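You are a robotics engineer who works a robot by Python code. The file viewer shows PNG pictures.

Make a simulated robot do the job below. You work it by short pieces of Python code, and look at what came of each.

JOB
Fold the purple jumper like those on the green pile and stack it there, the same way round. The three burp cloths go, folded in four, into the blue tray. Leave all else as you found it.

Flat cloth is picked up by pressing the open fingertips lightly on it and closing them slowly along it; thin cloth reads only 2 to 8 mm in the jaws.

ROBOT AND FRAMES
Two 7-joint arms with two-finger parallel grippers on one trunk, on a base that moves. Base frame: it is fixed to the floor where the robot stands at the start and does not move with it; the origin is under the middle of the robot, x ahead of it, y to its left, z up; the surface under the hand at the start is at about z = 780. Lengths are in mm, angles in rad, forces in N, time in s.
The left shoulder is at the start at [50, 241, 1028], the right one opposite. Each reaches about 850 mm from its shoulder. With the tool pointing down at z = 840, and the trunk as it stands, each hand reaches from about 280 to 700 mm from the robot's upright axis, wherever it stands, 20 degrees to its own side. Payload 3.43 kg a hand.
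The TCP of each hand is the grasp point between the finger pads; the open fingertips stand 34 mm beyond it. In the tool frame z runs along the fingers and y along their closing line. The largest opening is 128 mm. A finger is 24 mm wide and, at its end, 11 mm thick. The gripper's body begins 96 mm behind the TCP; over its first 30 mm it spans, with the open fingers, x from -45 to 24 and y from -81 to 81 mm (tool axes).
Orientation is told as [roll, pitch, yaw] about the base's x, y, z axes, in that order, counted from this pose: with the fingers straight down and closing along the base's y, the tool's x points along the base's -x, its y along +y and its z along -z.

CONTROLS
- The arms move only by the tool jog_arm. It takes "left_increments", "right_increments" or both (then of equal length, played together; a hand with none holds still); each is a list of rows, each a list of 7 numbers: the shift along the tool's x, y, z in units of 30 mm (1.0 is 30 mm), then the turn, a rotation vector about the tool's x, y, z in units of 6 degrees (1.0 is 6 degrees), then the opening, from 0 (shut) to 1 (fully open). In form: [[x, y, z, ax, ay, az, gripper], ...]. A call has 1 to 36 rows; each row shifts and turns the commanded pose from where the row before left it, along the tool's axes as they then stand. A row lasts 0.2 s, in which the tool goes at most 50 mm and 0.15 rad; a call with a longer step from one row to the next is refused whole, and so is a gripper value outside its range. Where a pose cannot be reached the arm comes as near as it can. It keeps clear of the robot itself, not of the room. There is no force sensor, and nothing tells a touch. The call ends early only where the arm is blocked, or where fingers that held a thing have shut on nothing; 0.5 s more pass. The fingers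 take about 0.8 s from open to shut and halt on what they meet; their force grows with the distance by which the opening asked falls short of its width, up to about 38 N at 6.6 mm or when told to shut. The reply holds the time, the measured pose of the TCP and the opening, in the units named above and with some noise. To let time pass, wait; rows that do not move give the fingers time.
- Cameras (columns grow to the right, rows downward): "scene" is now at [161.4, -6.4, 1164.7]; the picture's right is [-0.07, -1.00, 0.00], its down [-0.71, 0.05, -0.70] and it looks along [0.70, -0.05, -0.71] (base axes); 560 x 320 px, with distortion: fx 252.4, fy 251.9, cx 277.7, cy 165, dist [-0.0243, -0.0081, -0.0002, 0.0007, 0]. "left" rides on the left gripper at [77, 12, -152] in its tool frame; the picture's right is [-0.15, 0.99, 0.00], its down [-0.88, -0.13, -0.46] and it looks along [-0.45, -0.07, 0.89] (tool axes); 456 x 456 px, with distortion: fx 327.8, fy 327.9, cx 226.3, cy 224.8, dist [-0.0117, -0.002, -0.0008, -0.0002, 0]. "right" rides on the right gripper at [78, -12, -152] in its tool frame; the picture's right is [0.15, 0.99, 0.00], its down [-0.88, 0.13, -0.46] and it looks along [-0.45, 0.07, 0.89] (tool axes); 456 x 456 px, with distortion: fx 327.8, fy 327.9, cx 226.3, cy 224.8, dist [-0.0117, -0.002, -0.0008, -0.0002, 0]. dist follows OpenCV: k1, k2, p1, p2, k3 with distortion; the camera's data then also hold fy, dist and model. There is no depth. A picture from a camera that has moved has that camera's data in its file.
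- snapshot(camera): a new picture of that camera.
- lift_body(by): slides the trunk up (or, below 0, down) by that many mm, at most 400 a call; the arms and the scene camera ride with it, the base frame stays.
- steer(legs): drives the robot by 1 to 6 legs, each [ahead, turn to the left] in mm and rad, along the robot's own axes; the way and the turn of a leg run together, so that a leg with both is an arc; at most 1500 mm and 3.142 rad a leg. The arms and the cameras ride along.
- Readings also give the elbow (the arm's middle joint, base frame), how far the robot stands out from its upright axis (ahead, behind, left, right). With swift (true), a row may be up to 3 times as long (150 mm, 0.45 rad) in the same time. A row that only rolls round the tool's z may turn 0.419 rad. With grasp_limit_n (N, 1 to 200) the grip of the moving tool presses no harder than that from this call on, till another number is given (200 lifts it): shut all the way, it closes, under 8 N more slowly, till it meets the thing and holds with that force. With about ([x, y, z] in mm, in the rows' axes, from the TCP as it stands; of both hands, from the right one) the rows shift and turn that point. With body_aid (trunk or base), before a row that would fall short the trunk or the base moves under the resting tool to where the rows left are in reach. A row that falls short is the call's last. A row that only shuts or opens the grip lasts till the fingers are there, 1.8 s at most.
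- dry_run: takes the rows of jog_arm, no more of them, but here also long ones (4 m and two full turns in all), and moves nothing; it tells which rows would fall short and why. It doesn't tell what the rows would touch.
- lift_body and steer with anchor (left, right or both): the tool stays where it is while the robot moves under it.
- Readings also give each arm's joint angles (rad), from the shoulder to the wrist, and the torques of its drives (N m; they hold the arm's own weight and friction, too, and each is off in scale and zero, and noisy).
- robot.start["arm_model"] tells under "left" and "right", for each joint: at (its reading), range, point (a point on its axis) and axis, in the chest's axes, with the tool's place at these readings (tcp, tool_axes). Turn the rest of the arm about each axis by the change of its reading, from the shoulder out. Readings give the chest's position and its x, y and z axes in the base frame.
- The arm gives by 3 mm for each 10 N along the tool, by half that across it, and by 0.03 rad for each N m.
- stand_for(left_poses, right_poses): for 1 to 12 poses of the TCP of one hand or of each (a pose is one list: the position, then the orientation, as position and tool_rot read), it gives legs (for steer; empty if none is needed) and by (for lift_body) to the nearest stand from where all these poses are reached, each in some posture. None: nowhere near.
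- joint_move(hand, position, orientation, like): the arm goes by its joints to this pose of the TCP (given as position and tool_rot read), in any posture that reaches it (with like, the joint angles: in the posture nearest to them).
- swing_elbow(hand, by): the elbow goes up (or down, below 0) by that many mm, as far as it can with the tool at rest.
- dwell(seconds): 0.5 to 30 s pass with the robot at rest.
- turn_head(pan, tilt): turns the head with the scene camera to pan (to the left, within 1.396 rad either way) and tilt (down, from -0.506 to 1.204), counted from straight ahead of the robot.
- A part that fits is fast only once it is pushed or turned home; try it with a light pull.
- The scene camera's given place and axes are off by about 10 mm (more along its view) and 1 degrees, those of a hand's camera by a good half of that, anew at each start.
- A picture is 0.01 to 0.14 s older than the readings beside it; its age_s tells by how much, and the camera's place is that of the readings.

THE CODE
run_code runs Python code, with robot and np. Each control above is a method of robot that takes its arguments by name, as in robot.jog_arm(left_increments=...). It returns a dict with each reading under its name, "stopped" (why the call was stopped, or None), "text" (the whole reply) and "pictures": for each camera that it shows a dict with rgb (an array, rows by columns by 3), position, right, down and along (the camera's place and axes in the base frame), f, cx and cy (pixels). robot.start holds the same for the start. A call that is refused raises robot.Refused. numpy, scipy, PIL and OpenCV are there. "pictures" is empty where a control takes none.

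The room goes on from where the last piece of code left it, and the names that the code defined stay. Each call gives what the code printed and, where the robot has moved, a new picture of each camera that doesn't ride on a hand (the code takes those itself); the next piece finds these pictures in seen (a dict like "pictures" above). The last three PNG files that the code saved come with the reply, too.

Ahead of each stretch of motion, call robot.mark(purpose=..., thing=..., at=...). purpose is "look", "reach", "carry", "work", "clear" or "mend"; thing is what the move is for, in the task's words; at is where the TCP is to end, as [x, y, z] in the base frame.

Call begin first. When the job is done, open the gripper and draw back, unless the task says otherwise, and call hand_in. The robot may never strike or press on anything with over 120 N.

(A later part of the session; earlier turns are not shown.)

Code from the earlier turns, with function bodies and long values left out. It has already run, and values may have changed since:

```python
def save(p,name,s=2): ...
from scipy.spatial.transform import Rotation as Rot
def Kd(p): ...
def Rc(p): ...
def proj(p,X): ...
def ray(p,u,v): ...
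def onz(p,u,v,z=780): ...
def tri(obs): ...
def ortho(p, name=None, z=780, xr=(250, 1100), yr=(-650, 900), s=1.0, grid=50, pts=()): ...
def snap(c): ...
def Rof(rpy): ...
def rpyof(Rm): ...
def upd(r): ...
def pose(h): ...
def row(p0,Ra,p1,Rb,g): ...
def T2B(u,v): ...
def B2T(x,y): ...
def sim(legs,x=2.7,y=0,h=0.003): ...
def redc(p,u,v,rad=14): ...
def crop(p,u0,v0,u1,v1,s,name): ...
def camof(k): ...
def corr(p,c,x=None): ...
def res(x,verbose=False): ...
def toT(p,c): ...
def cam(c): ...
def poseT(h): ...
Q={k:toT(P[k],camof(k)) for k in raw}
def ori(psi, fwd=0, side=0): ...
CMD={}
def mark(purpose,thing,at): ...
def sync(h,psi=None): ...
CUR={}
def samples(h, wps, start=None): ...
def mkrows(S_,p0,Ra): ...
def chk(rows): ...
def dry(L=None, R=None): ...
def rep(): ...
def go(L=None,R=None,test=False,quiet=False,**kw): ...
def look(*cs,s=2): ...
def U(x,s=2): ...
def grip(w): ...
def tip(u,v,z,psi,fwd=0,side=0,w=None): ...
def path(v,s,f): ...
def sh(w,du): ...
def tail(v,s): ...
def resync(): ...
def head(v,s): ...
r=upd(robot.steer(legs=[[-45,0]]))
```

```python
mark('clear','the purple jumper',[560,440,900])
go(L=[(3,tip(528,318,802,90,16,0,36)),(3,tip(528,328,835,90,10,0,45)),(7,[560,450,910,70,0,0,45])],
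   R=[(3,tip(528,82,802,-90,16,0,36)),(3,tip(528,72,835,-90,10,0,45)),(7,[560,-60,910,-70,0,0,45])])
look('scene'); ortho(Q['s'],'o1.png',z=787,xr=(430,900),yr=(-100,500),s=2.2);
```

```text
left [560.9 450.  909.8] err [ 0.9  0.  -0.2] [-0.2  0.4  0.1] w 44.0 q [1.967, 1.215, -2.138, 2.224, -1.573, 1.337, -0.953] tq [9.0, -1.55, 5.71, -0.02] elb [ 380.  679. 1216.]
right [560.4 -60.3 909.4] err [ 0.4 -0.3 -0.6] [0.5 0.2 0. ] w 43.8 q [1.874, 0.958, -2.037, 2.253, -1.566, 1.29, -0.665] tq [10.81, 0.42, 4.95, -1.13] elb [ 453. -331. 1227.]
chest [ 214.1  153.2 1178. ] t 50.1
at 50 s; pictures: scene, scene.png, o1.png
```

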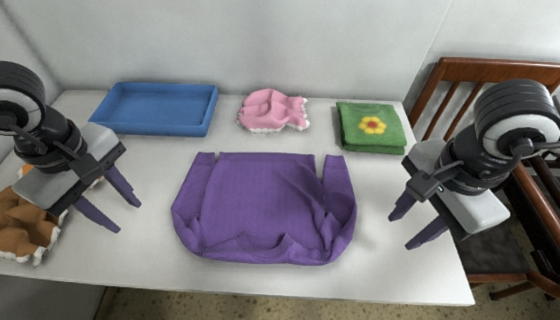

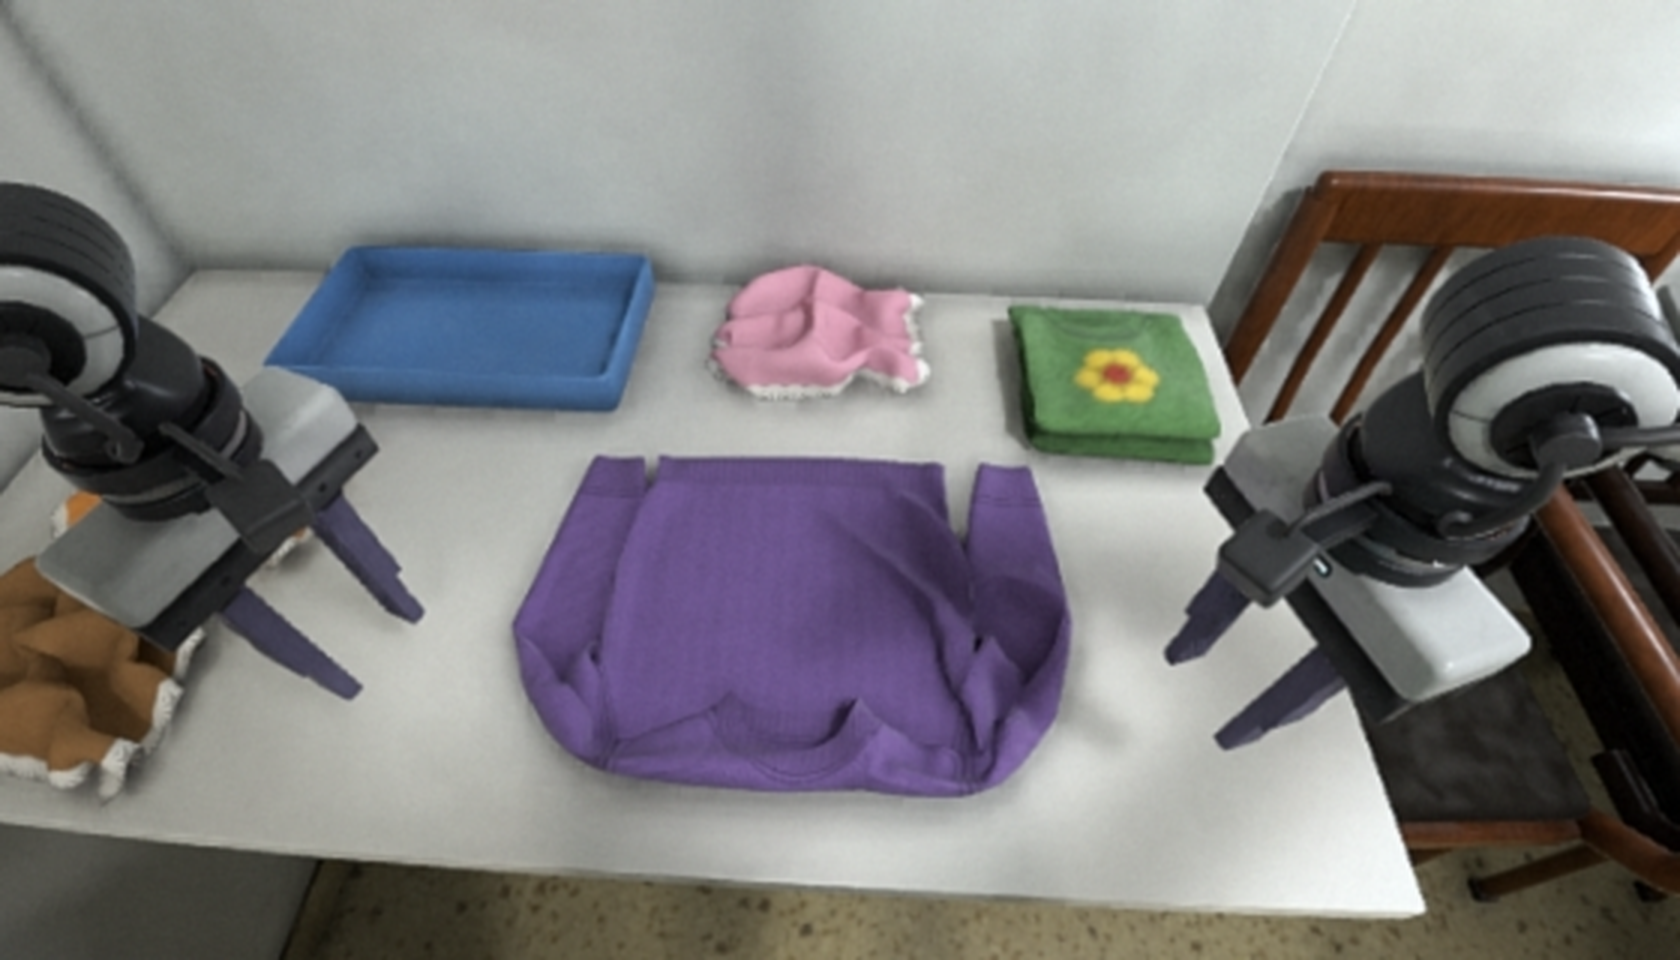

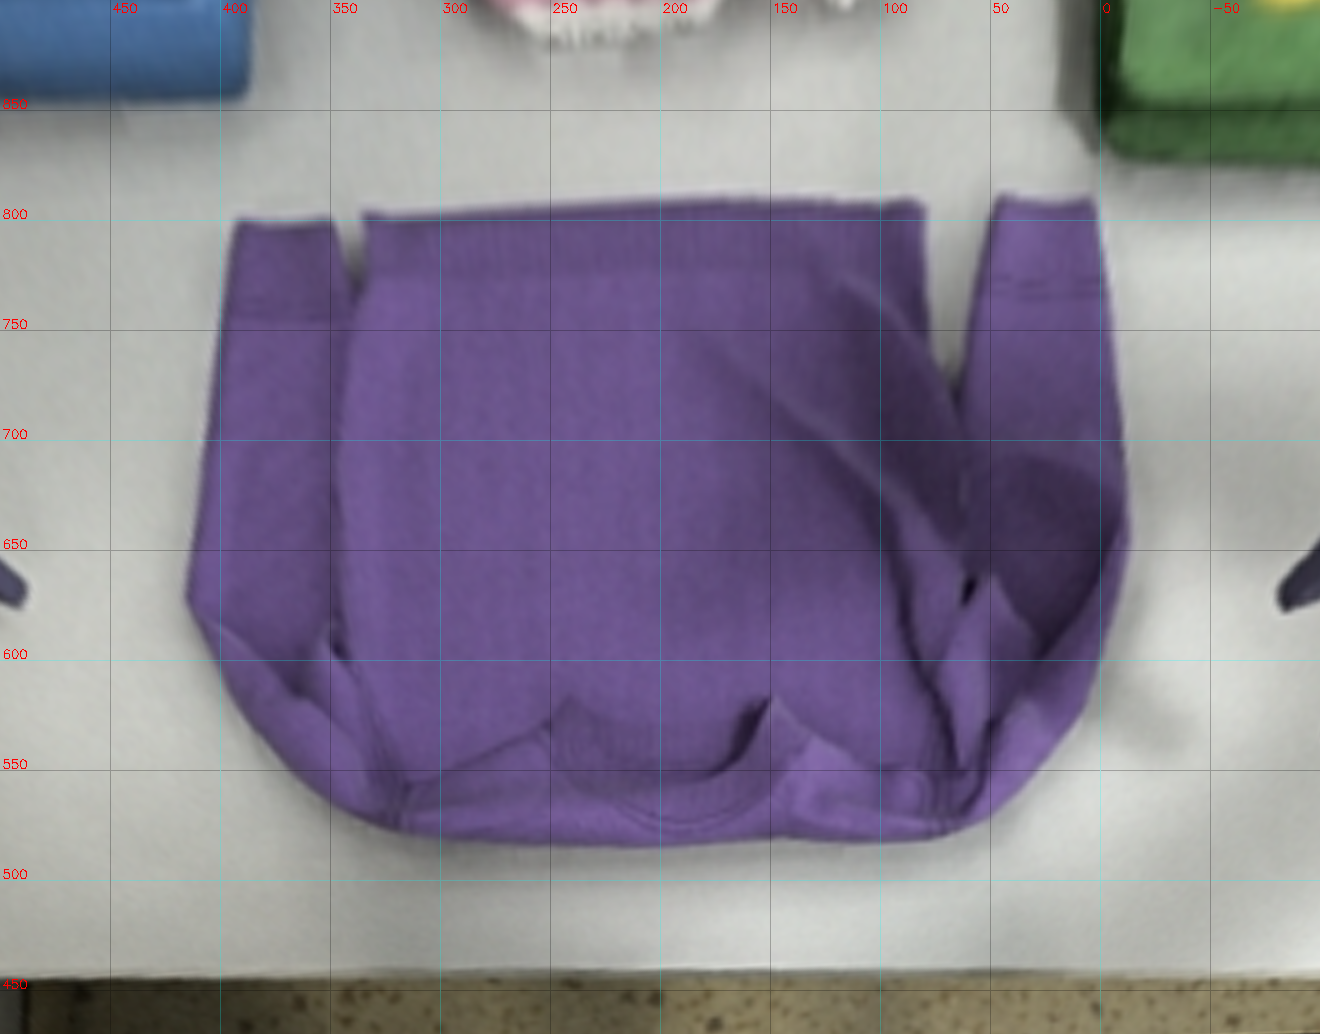

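```python
dry(R=[tip(600,197,815,0,-12,0,108),tip(595,197,789,0,-12),tip(520,197,789,0,-12),tip(470,197,792,0,-15),tip(445,197,800,0,-18)])
mark('reach','the turned-in collar of the purple jumper',tip(602,197,820,0,-12)[:3])
go(R=[(8,tip(590,110,865,-28,-7,0,85)),(7,tip(602,197,820,0,-12,0,108))])
look('right')
ortho(Q['r'],'o1.png',z=795,xr=(470,700),yr=(50,350),s=4,grid=20);
```

```text
every row is in reach
left [560.6 449.5 909.6] err [ 0.6 -0.5 -0.4] [-0.   0.3  0.2] w 44.0 q [1.967, 1.211, -2.14, 2.225, -1.576, 1.337, -0.946] tq [8.12, -0.75, 6.22, -0.8] elb [ 381.  679. 1216.]
right [609.5 197.  853. ] err [ 0.4  0.  -0.3] [ 0.3  0.1 -0.1] w 108.8 q [1.531, 0.049, -1.826, 1.386, -1.351, 1.36, -1.845] tq [15.56, 2.51, 5.94, -0.75] elb [ 575.  -82. 1161.]
chest [ 213.9  153.1 1178.1] t 53.7
at 54 s; pictures: scene, right.png, o1.png
```

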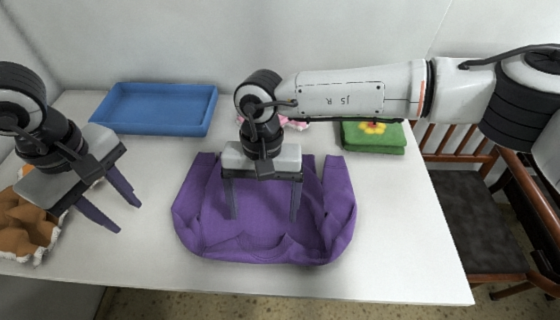

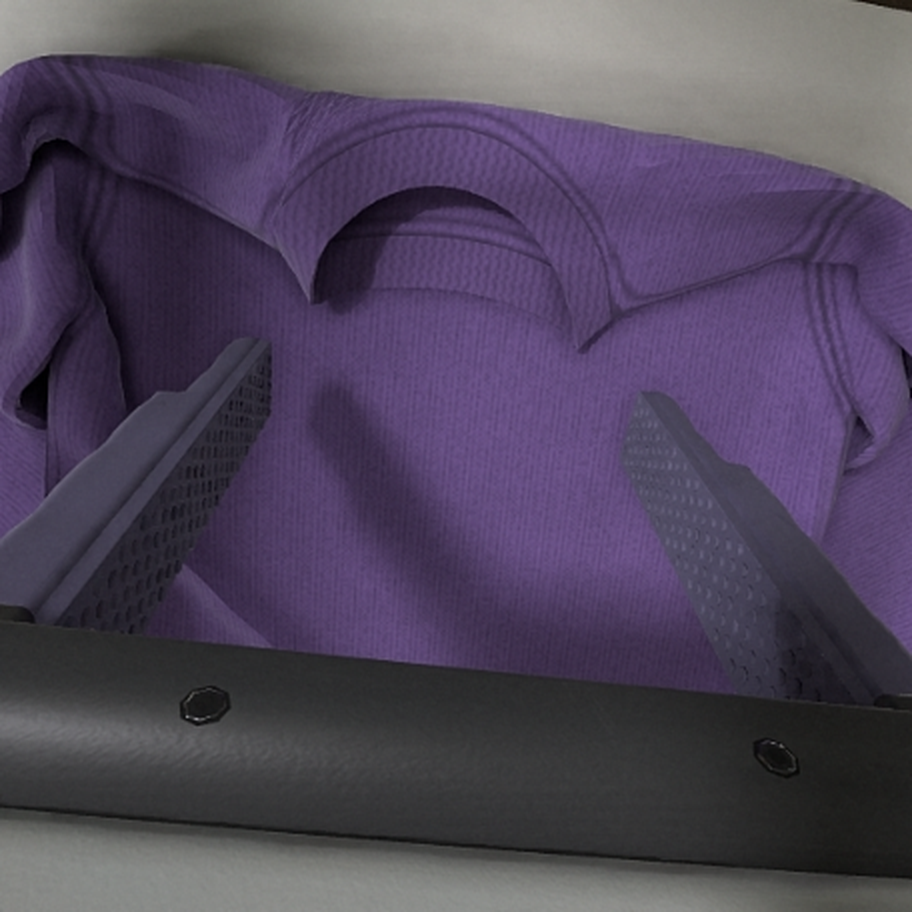

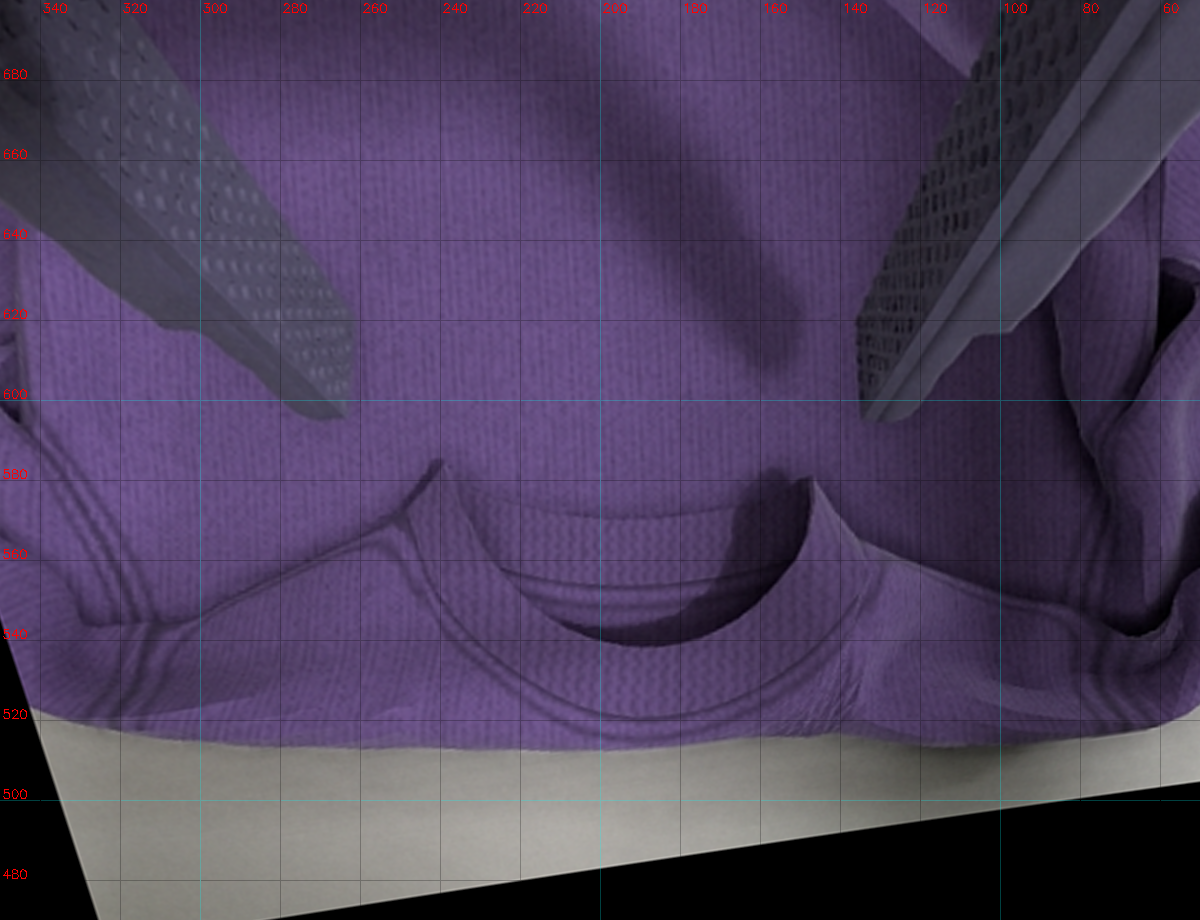

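```python
def t2(a,ua,va,b,ub,vb):
    sa=3 if a in('s',) or 'scene' in a else 2; sb=3 if b in('s',) or 'scene' in b else 2
    X,e=tri([(Q[a],U(ua,sa),U(va,sa)),(Q[b],U(ub,sb),U(vb,sb))]); print(X.round(1),e); return X
t2('s',856,699,'r',312,303);t2('s',728,693,'r',583,351);t2('s',795,751,'r',428,186);t2('s',612,744,'r',808,258);t2('s',955,748,'r',108,175)
a=cam('scene'); crop(a,165,190,365,280,8,'a.png')
```

```text
[580.  148.7 794.9] [array([ 0.6, -0.2]), array([ 2. , -0.6])]
[585.6 244.2 779.1] [array([-0.3, -0.1]), array([-0.9, -0.4])]
[538.9 185.5 800.3] [array([ 2.1, -0.2]), array([ 6.8, -0.2])]
[542.1 319.3 781.2] [array([0., 0.]), array([0., 0.])]
[549.1  80.5 793.1] [array([ 0.3, -0.2]), array([ 1. , -0.5])]
at 54 s; pictures: a.png
```

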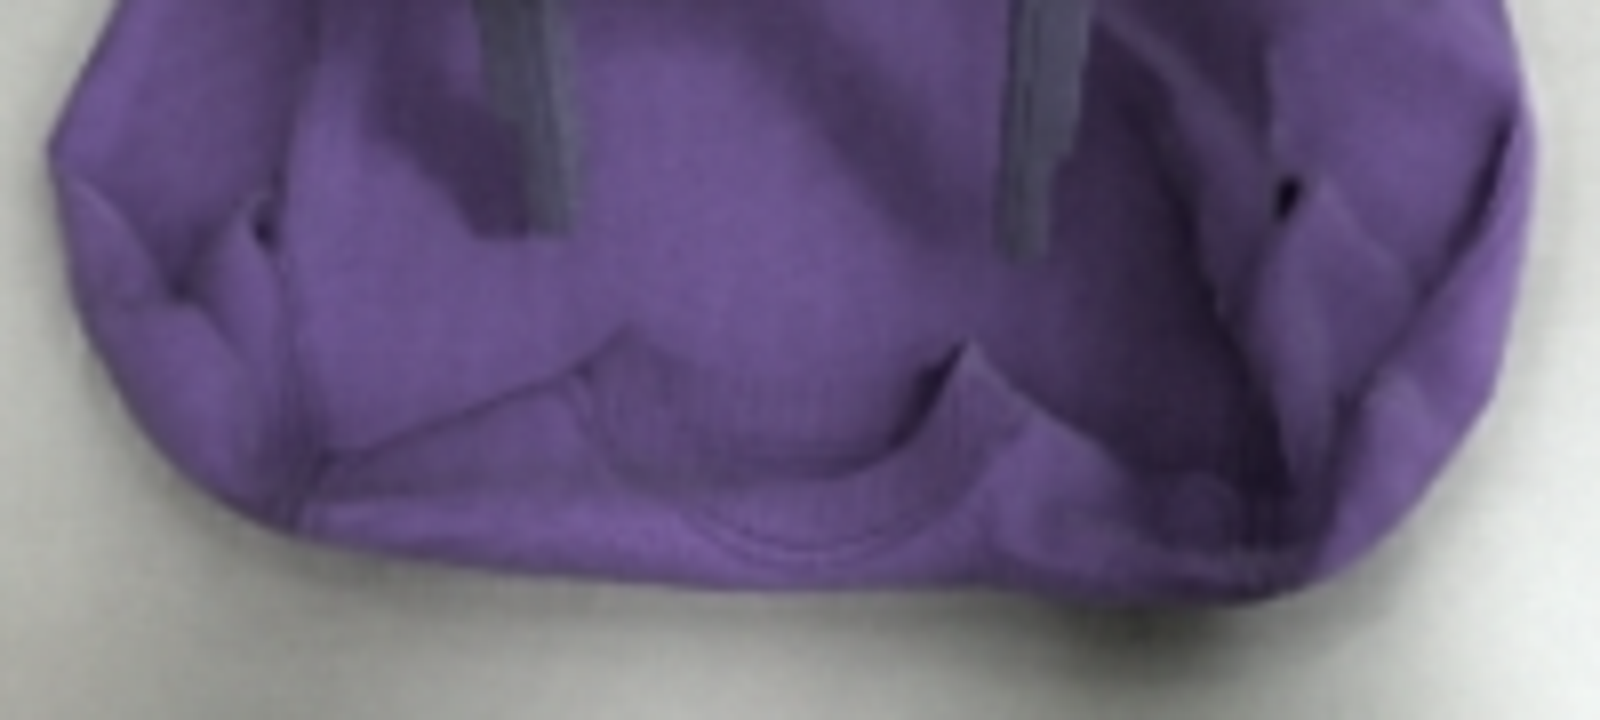

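```python
mark('work','brush the collar of the purple jumper out flat',tip(505,197,788,0,-12)[:3])
go(R=[(3,tip(596,197,788,0,-12)),(8,tip(505,197,788,0,-12))])
look('scene','right')
```

```text
left [560.6 449.6 909.6] err [ 0.6 -0.4 -0.4] [-0.   0.3  0.2] w 44.0 q [1.97, 1.211, -2.138, 2.227, -1.573, 1.34, -0.946] tq [8.51, -1.34, 6.38, -0.56] elb [ 381.  680. 1215.]
right [512.7 197.2 821.8] err [0.6 0.2 0.5] [ 0.3 -0.1 -0. ] w 107.8 q [1.515, 0.063, -1.913, 1.717, -1.463, 1.216, -1.527] tq [12.66, 1.48, 6.02, -0.49] elb [ 574.  -87. 1153.]
chest [ 213.8  153.1 1176.6] t 56.3
at 56 s; pictures: scene, scene.png, right.png
```

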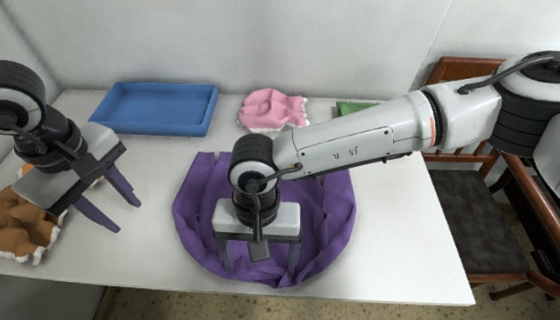

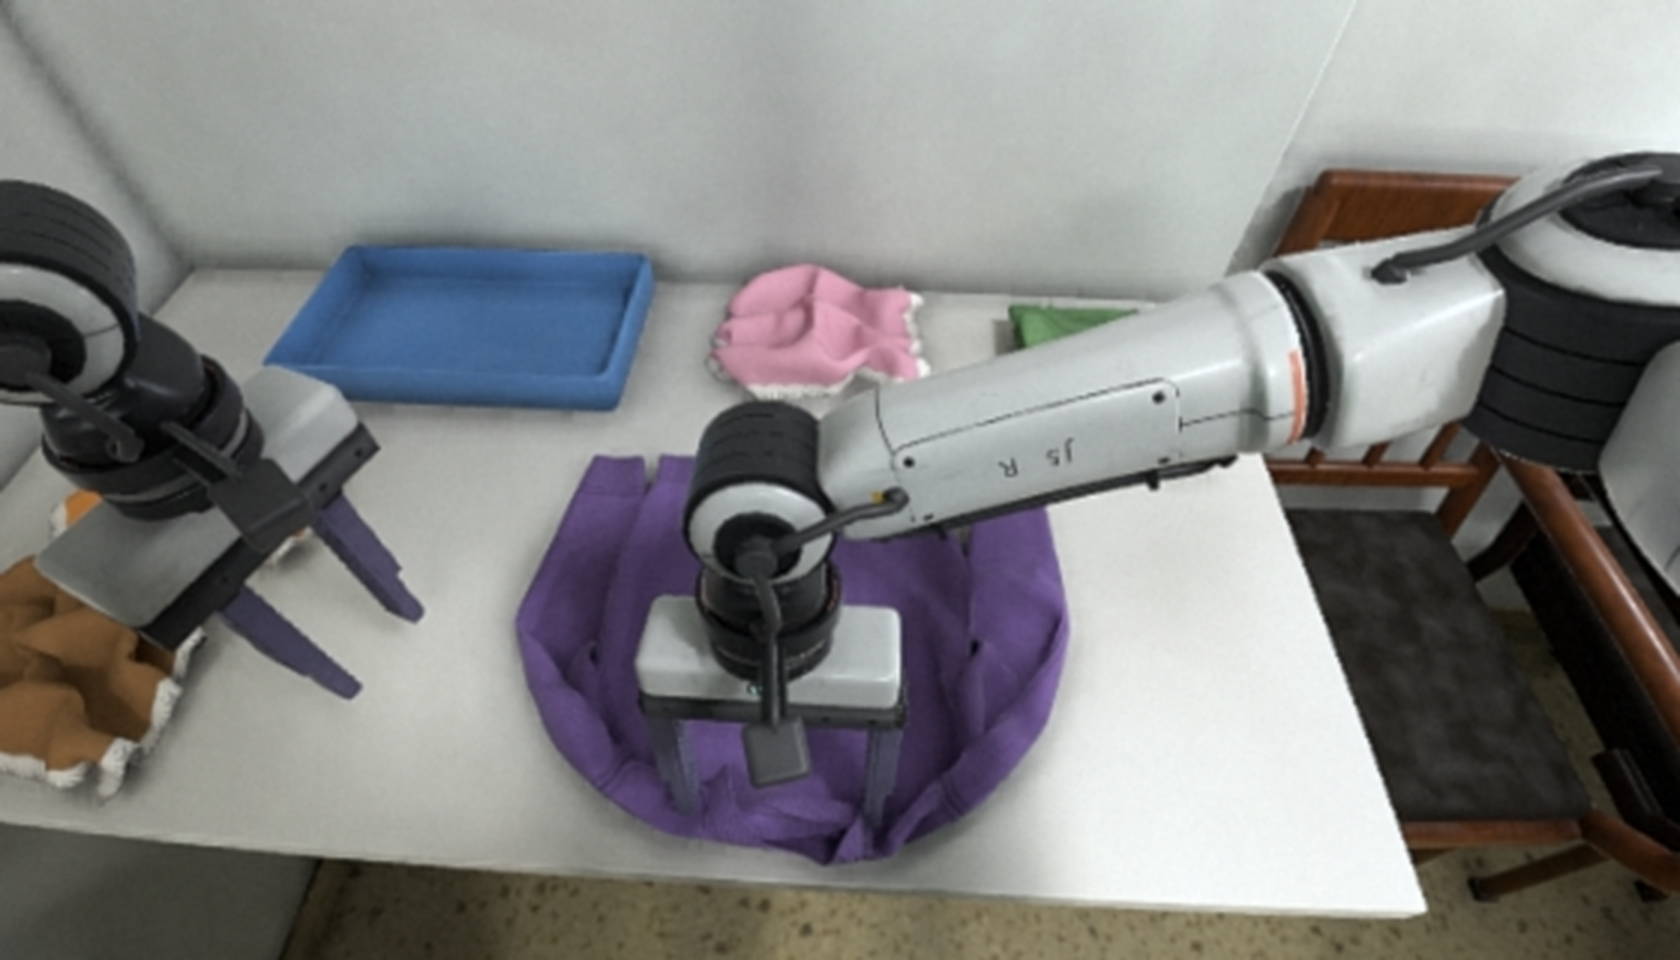

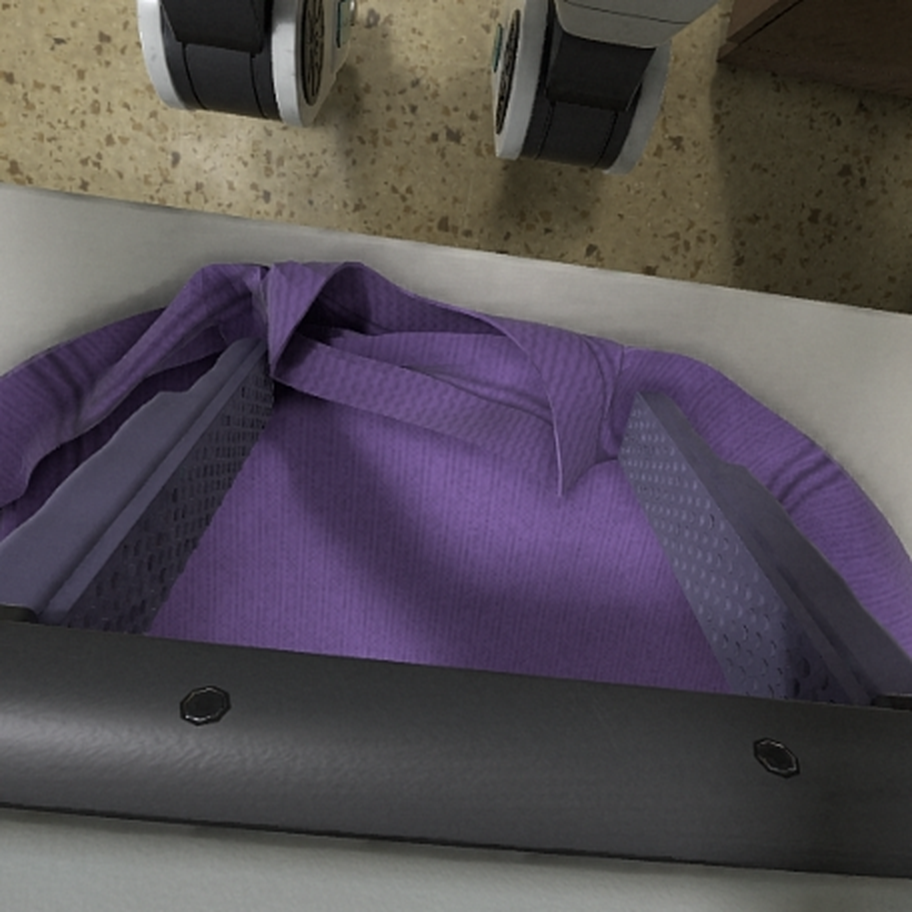

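```python
go(R=[(6,tip(455,197,788.5,0,-14))])
look('scene','right')
```

```text
left [560.6 449.5 909.6] err [ 0.6 -0.5 -0.4] [-0.   0.3  0.2] w 44.0 q [1.97, 1.211, -2.138, 2.227, -1.573, 1.34, -0.946] tq [8.27, -1.15, 6.45, -0.92] elb [ 381.  680. 1215.]
right [463.5 197.1 822. ] err [0.3 0.1 0.5] [ 0.2 -0.2 -0.1] w 107.8 q [1.503, 0.049, -1.922, 1.84, -1.487, 1.194, -1.393] tq [12.21, 2.23, 5.87, -0.19] elb [ 574.  -83. 1149.]
chest [ 213.9  153.1 1176.6] t 58.1
at 58 s; pictures: scene, scene.png, right.png
```

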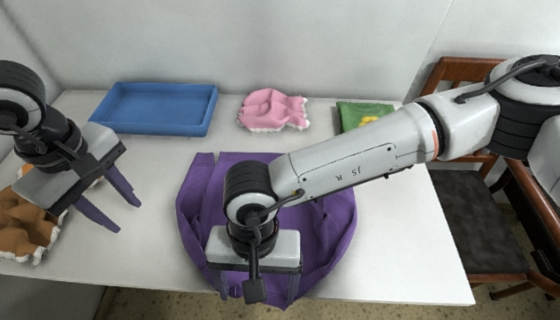

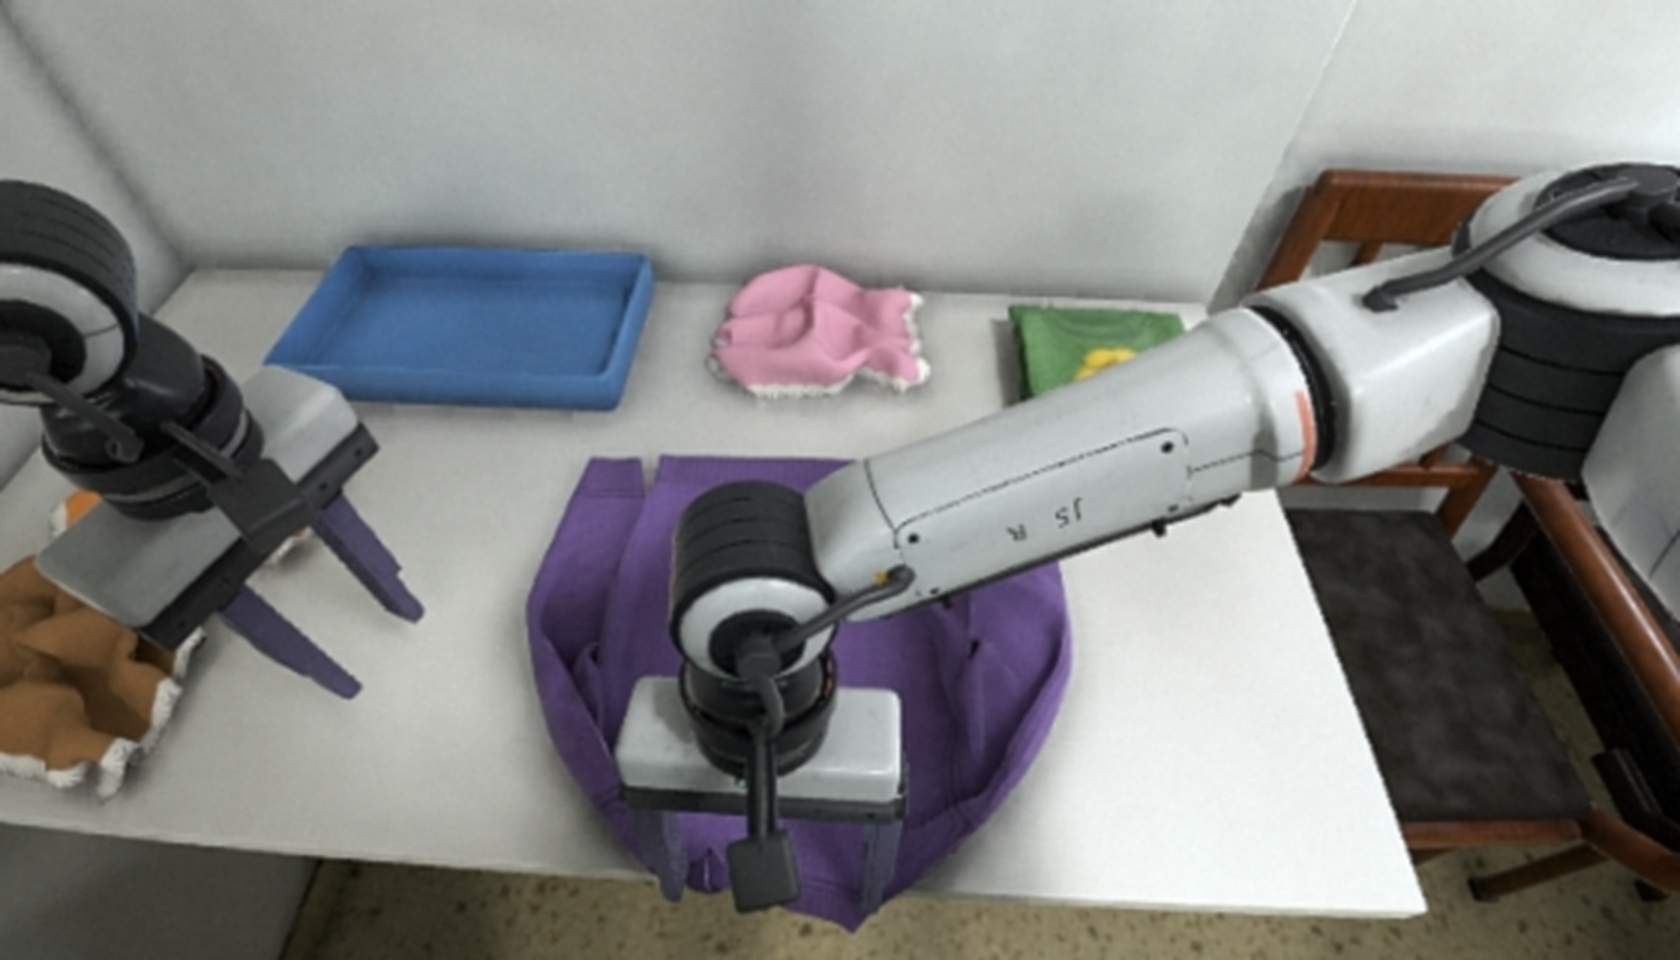

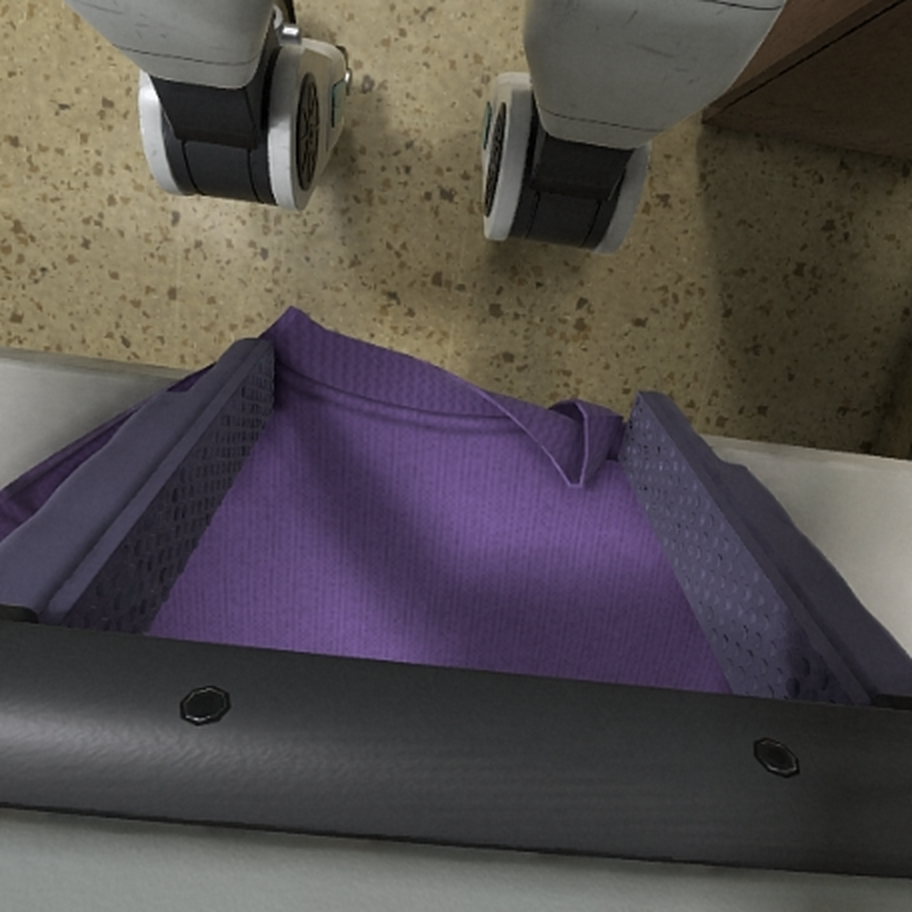

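```python
mark('work','brush the collar of the purple jumper out flat',tip(436,197,790,0,-15)[:3])
go(R=[(3,tip(436,197,790,0,-16))],quiet=True)
mark('reach','the right side of the purple jumper',[740,0,900])
go(R=[(4,tip(440,195,840,0,-15)),(6,[590,110,905,0,-5,0,80]),(7,[740,0,900,0,0,0,60])])
look('scene','right'); ortho(Q['s'],'o1.png',z=787,xr=(400,870),yr=(-100,500),s=2.2);
```

```text
left [560.5 449.6 909.5] err [ 0.5 -0.4 -0.5] [-0.   0.3  0.2] w 44.0 q [1.965, 1.211, -2.14, 2.225, -1.578, 1.335, -0.944] tq [8.41, -1.84, 6.08, -0.84] elb [ 381.  679. 1217.]
right [7.402e+02 1.000e-01 8.994e+02] err [ 0.2  0.1 -0.6] [-0.   0.   0.3] w 61.8 q [1.67, 0.503, -1.862, 1.438, -1.449, 1.342, -2.234] tq [15.99, 2.52, 5.76, -1.48] elb [ 546. -219. 1201.]
chest [ 213.8  153.  1178.7] t 63.2
at 63 s; pictures: scene, scene.png, right.png, o1.png
```

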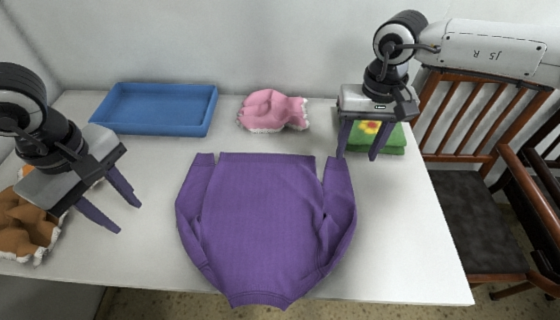

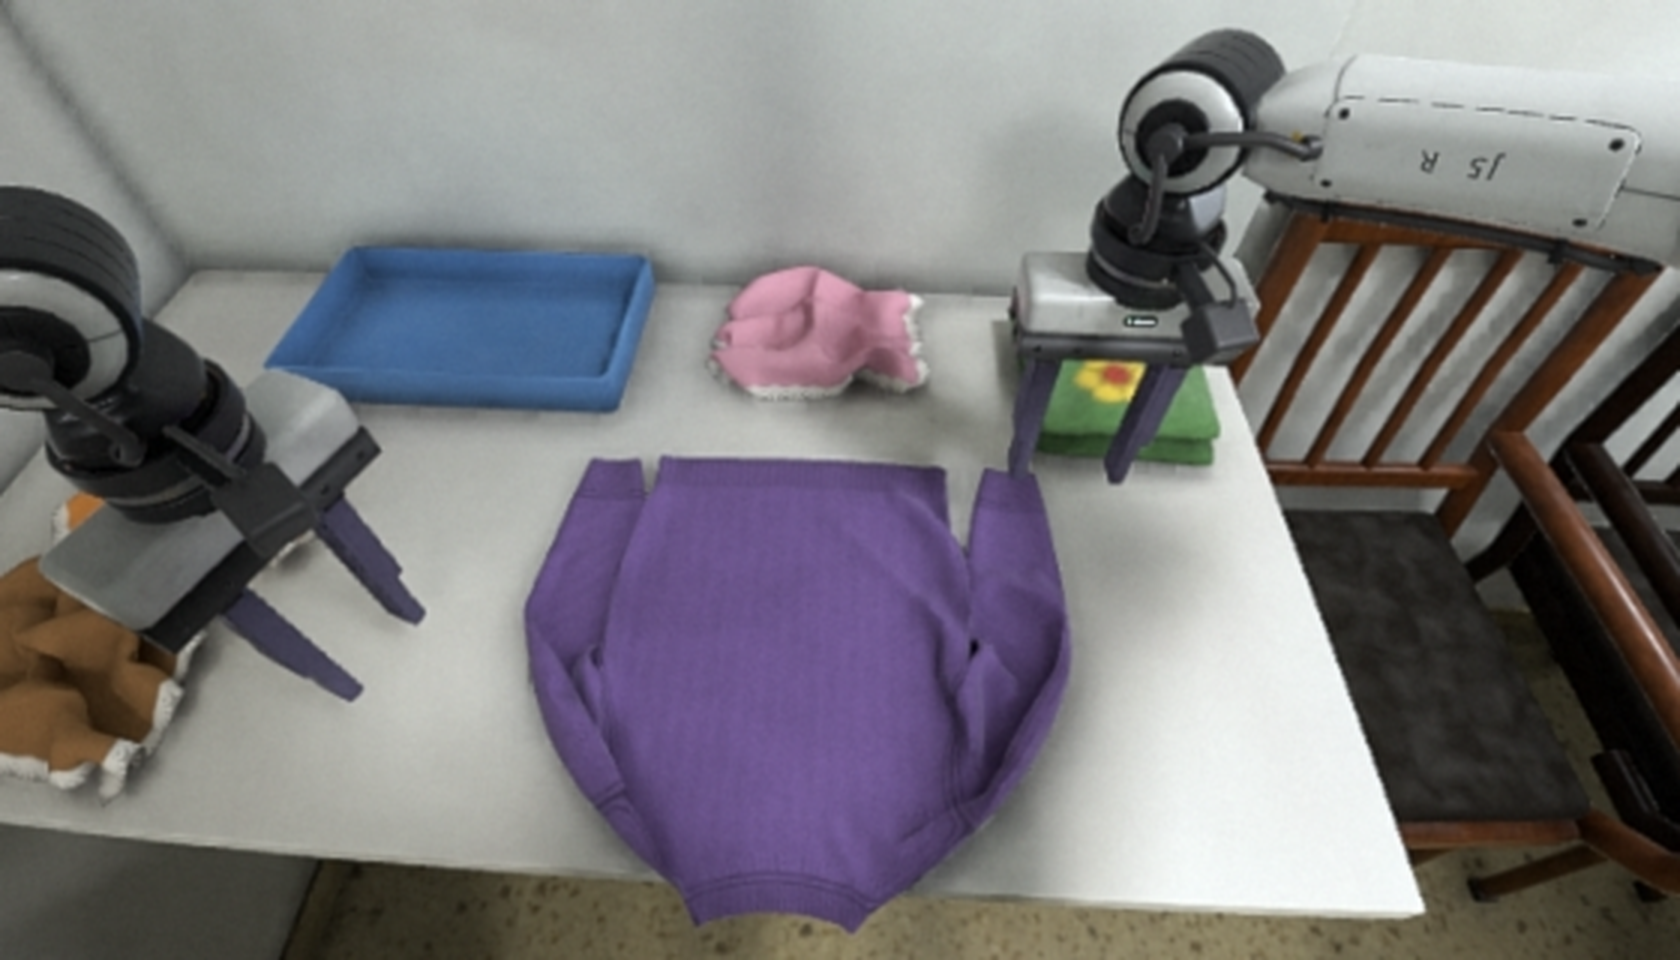

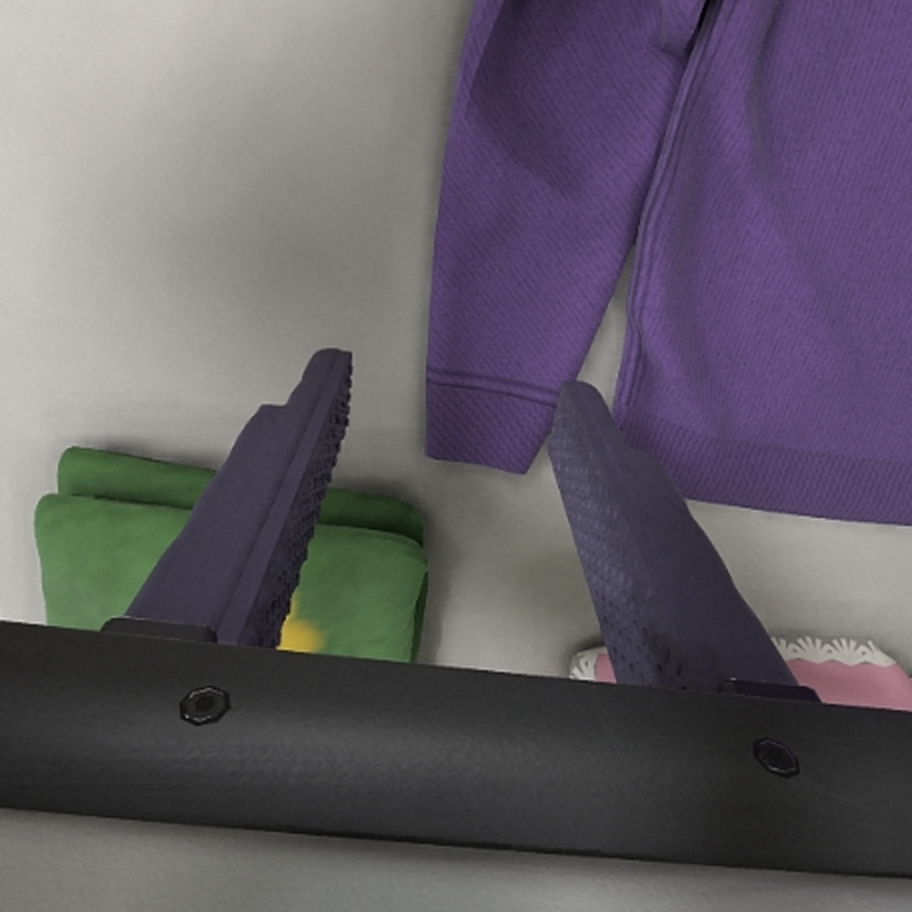

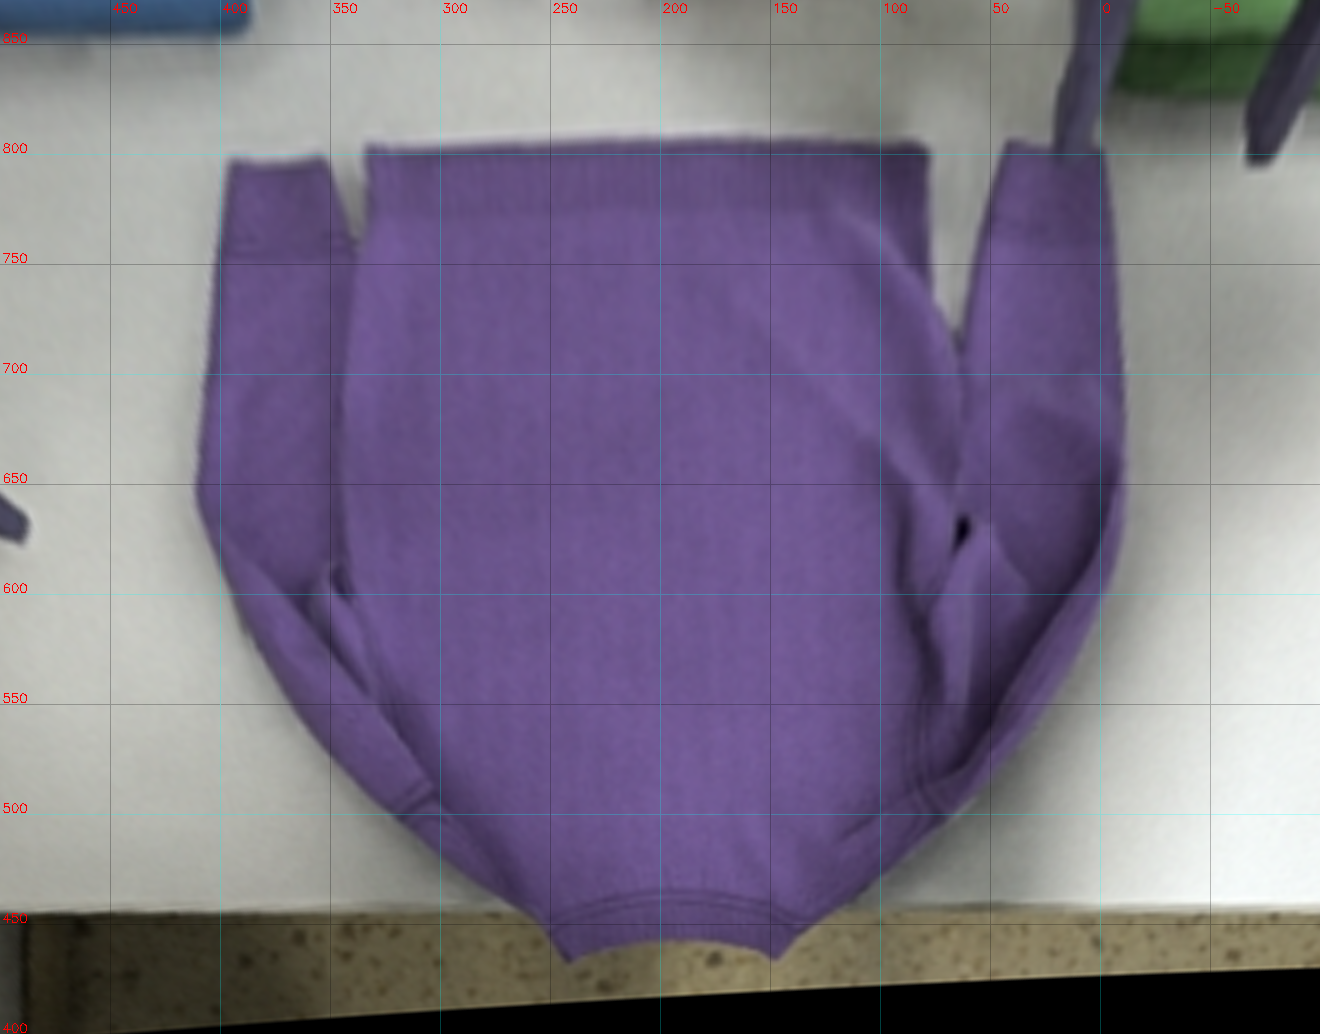

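```python
Ls=[tip(597,10,830,0,30,0,54),tip(597,10,789,0,30,0),tip(597,45,840,0,30,-8),tip(597,116,872,0,30,-20),tip(597,190,840,0,30,-32),tip(597,225,805,0,30,-40)]
Rs=[tip(757,46,820,0,0,0,112),tip(757,46,782,0,0,0),tip(757,95,810,0,5,-5),tip(757,120,825,0,10,-15),tip(757,140,815,0,15,-28),tip(757,152,803,0,18,-35)]
dry(L=Ls,R=Rs)
go(L=[(10,tip(570,250,880,35,15,0,54)),(10,tip(597,10,835,0,30,0,54))],R=[(7,tip(757,46,822,0,0,0,112))],test=True)
```

```text
right hand would fall short: row 6 (row 6: the arm would meet the robot's body; short by 17.0 mm and 0.105 rad; the last pose is in reach with the trunk moved by -100.0 mm; with body_aid the robot looks for a place from which the rows are in reach)
rows 20 {'left': (np.float64(27.0), np.float64(0.066)), 'right': (np.float64(9.4), np.float64(0.0))}
every row is in reach
at 63 s; pictures: scene
```

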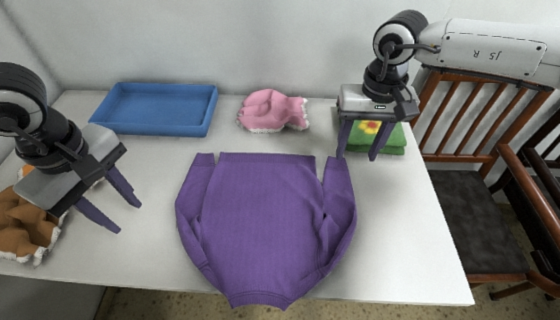

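```python
mark('reach','the right sleeve and hem corner of the purple jumper',tip(597,10,835,0,30,0)[:3])
go(L=[(9,tip(570,250,880,35,15,0,54)),(9,tip(597,10,835,0,30,0,54))],R=[(7,tip(757,46,822,0,0,0,112))])
look('scene','left','right')
```

```text
left [580.4  10.2 864. ] err [ 0.4  0.2 -0.4] [0.1 0.1 0. ] w 54.0 q [1.436, -0.288, -1.831, 1.63, -2.197, 1.571, -1.143] tq [11.47, 0.12, 7.02, 0.37] elb [ 552.  289. 1134.]
right [757.1  46.7 855.4] err [ 0.1  0.7 -0.6] [-0.2  0.1  0.2] w 111.8 q [1.571, 0.33, -1.868, 1.251, -1.475, 1.292, -2.234] tq [16.72, 2.78, 5.78, -1.36] elb [ 565. -169. 1173.]
chest [ 213.9  153.3 1178.5] t 68.0
at 68 s; pictures: scene, scene.png, left.png, right.png
```

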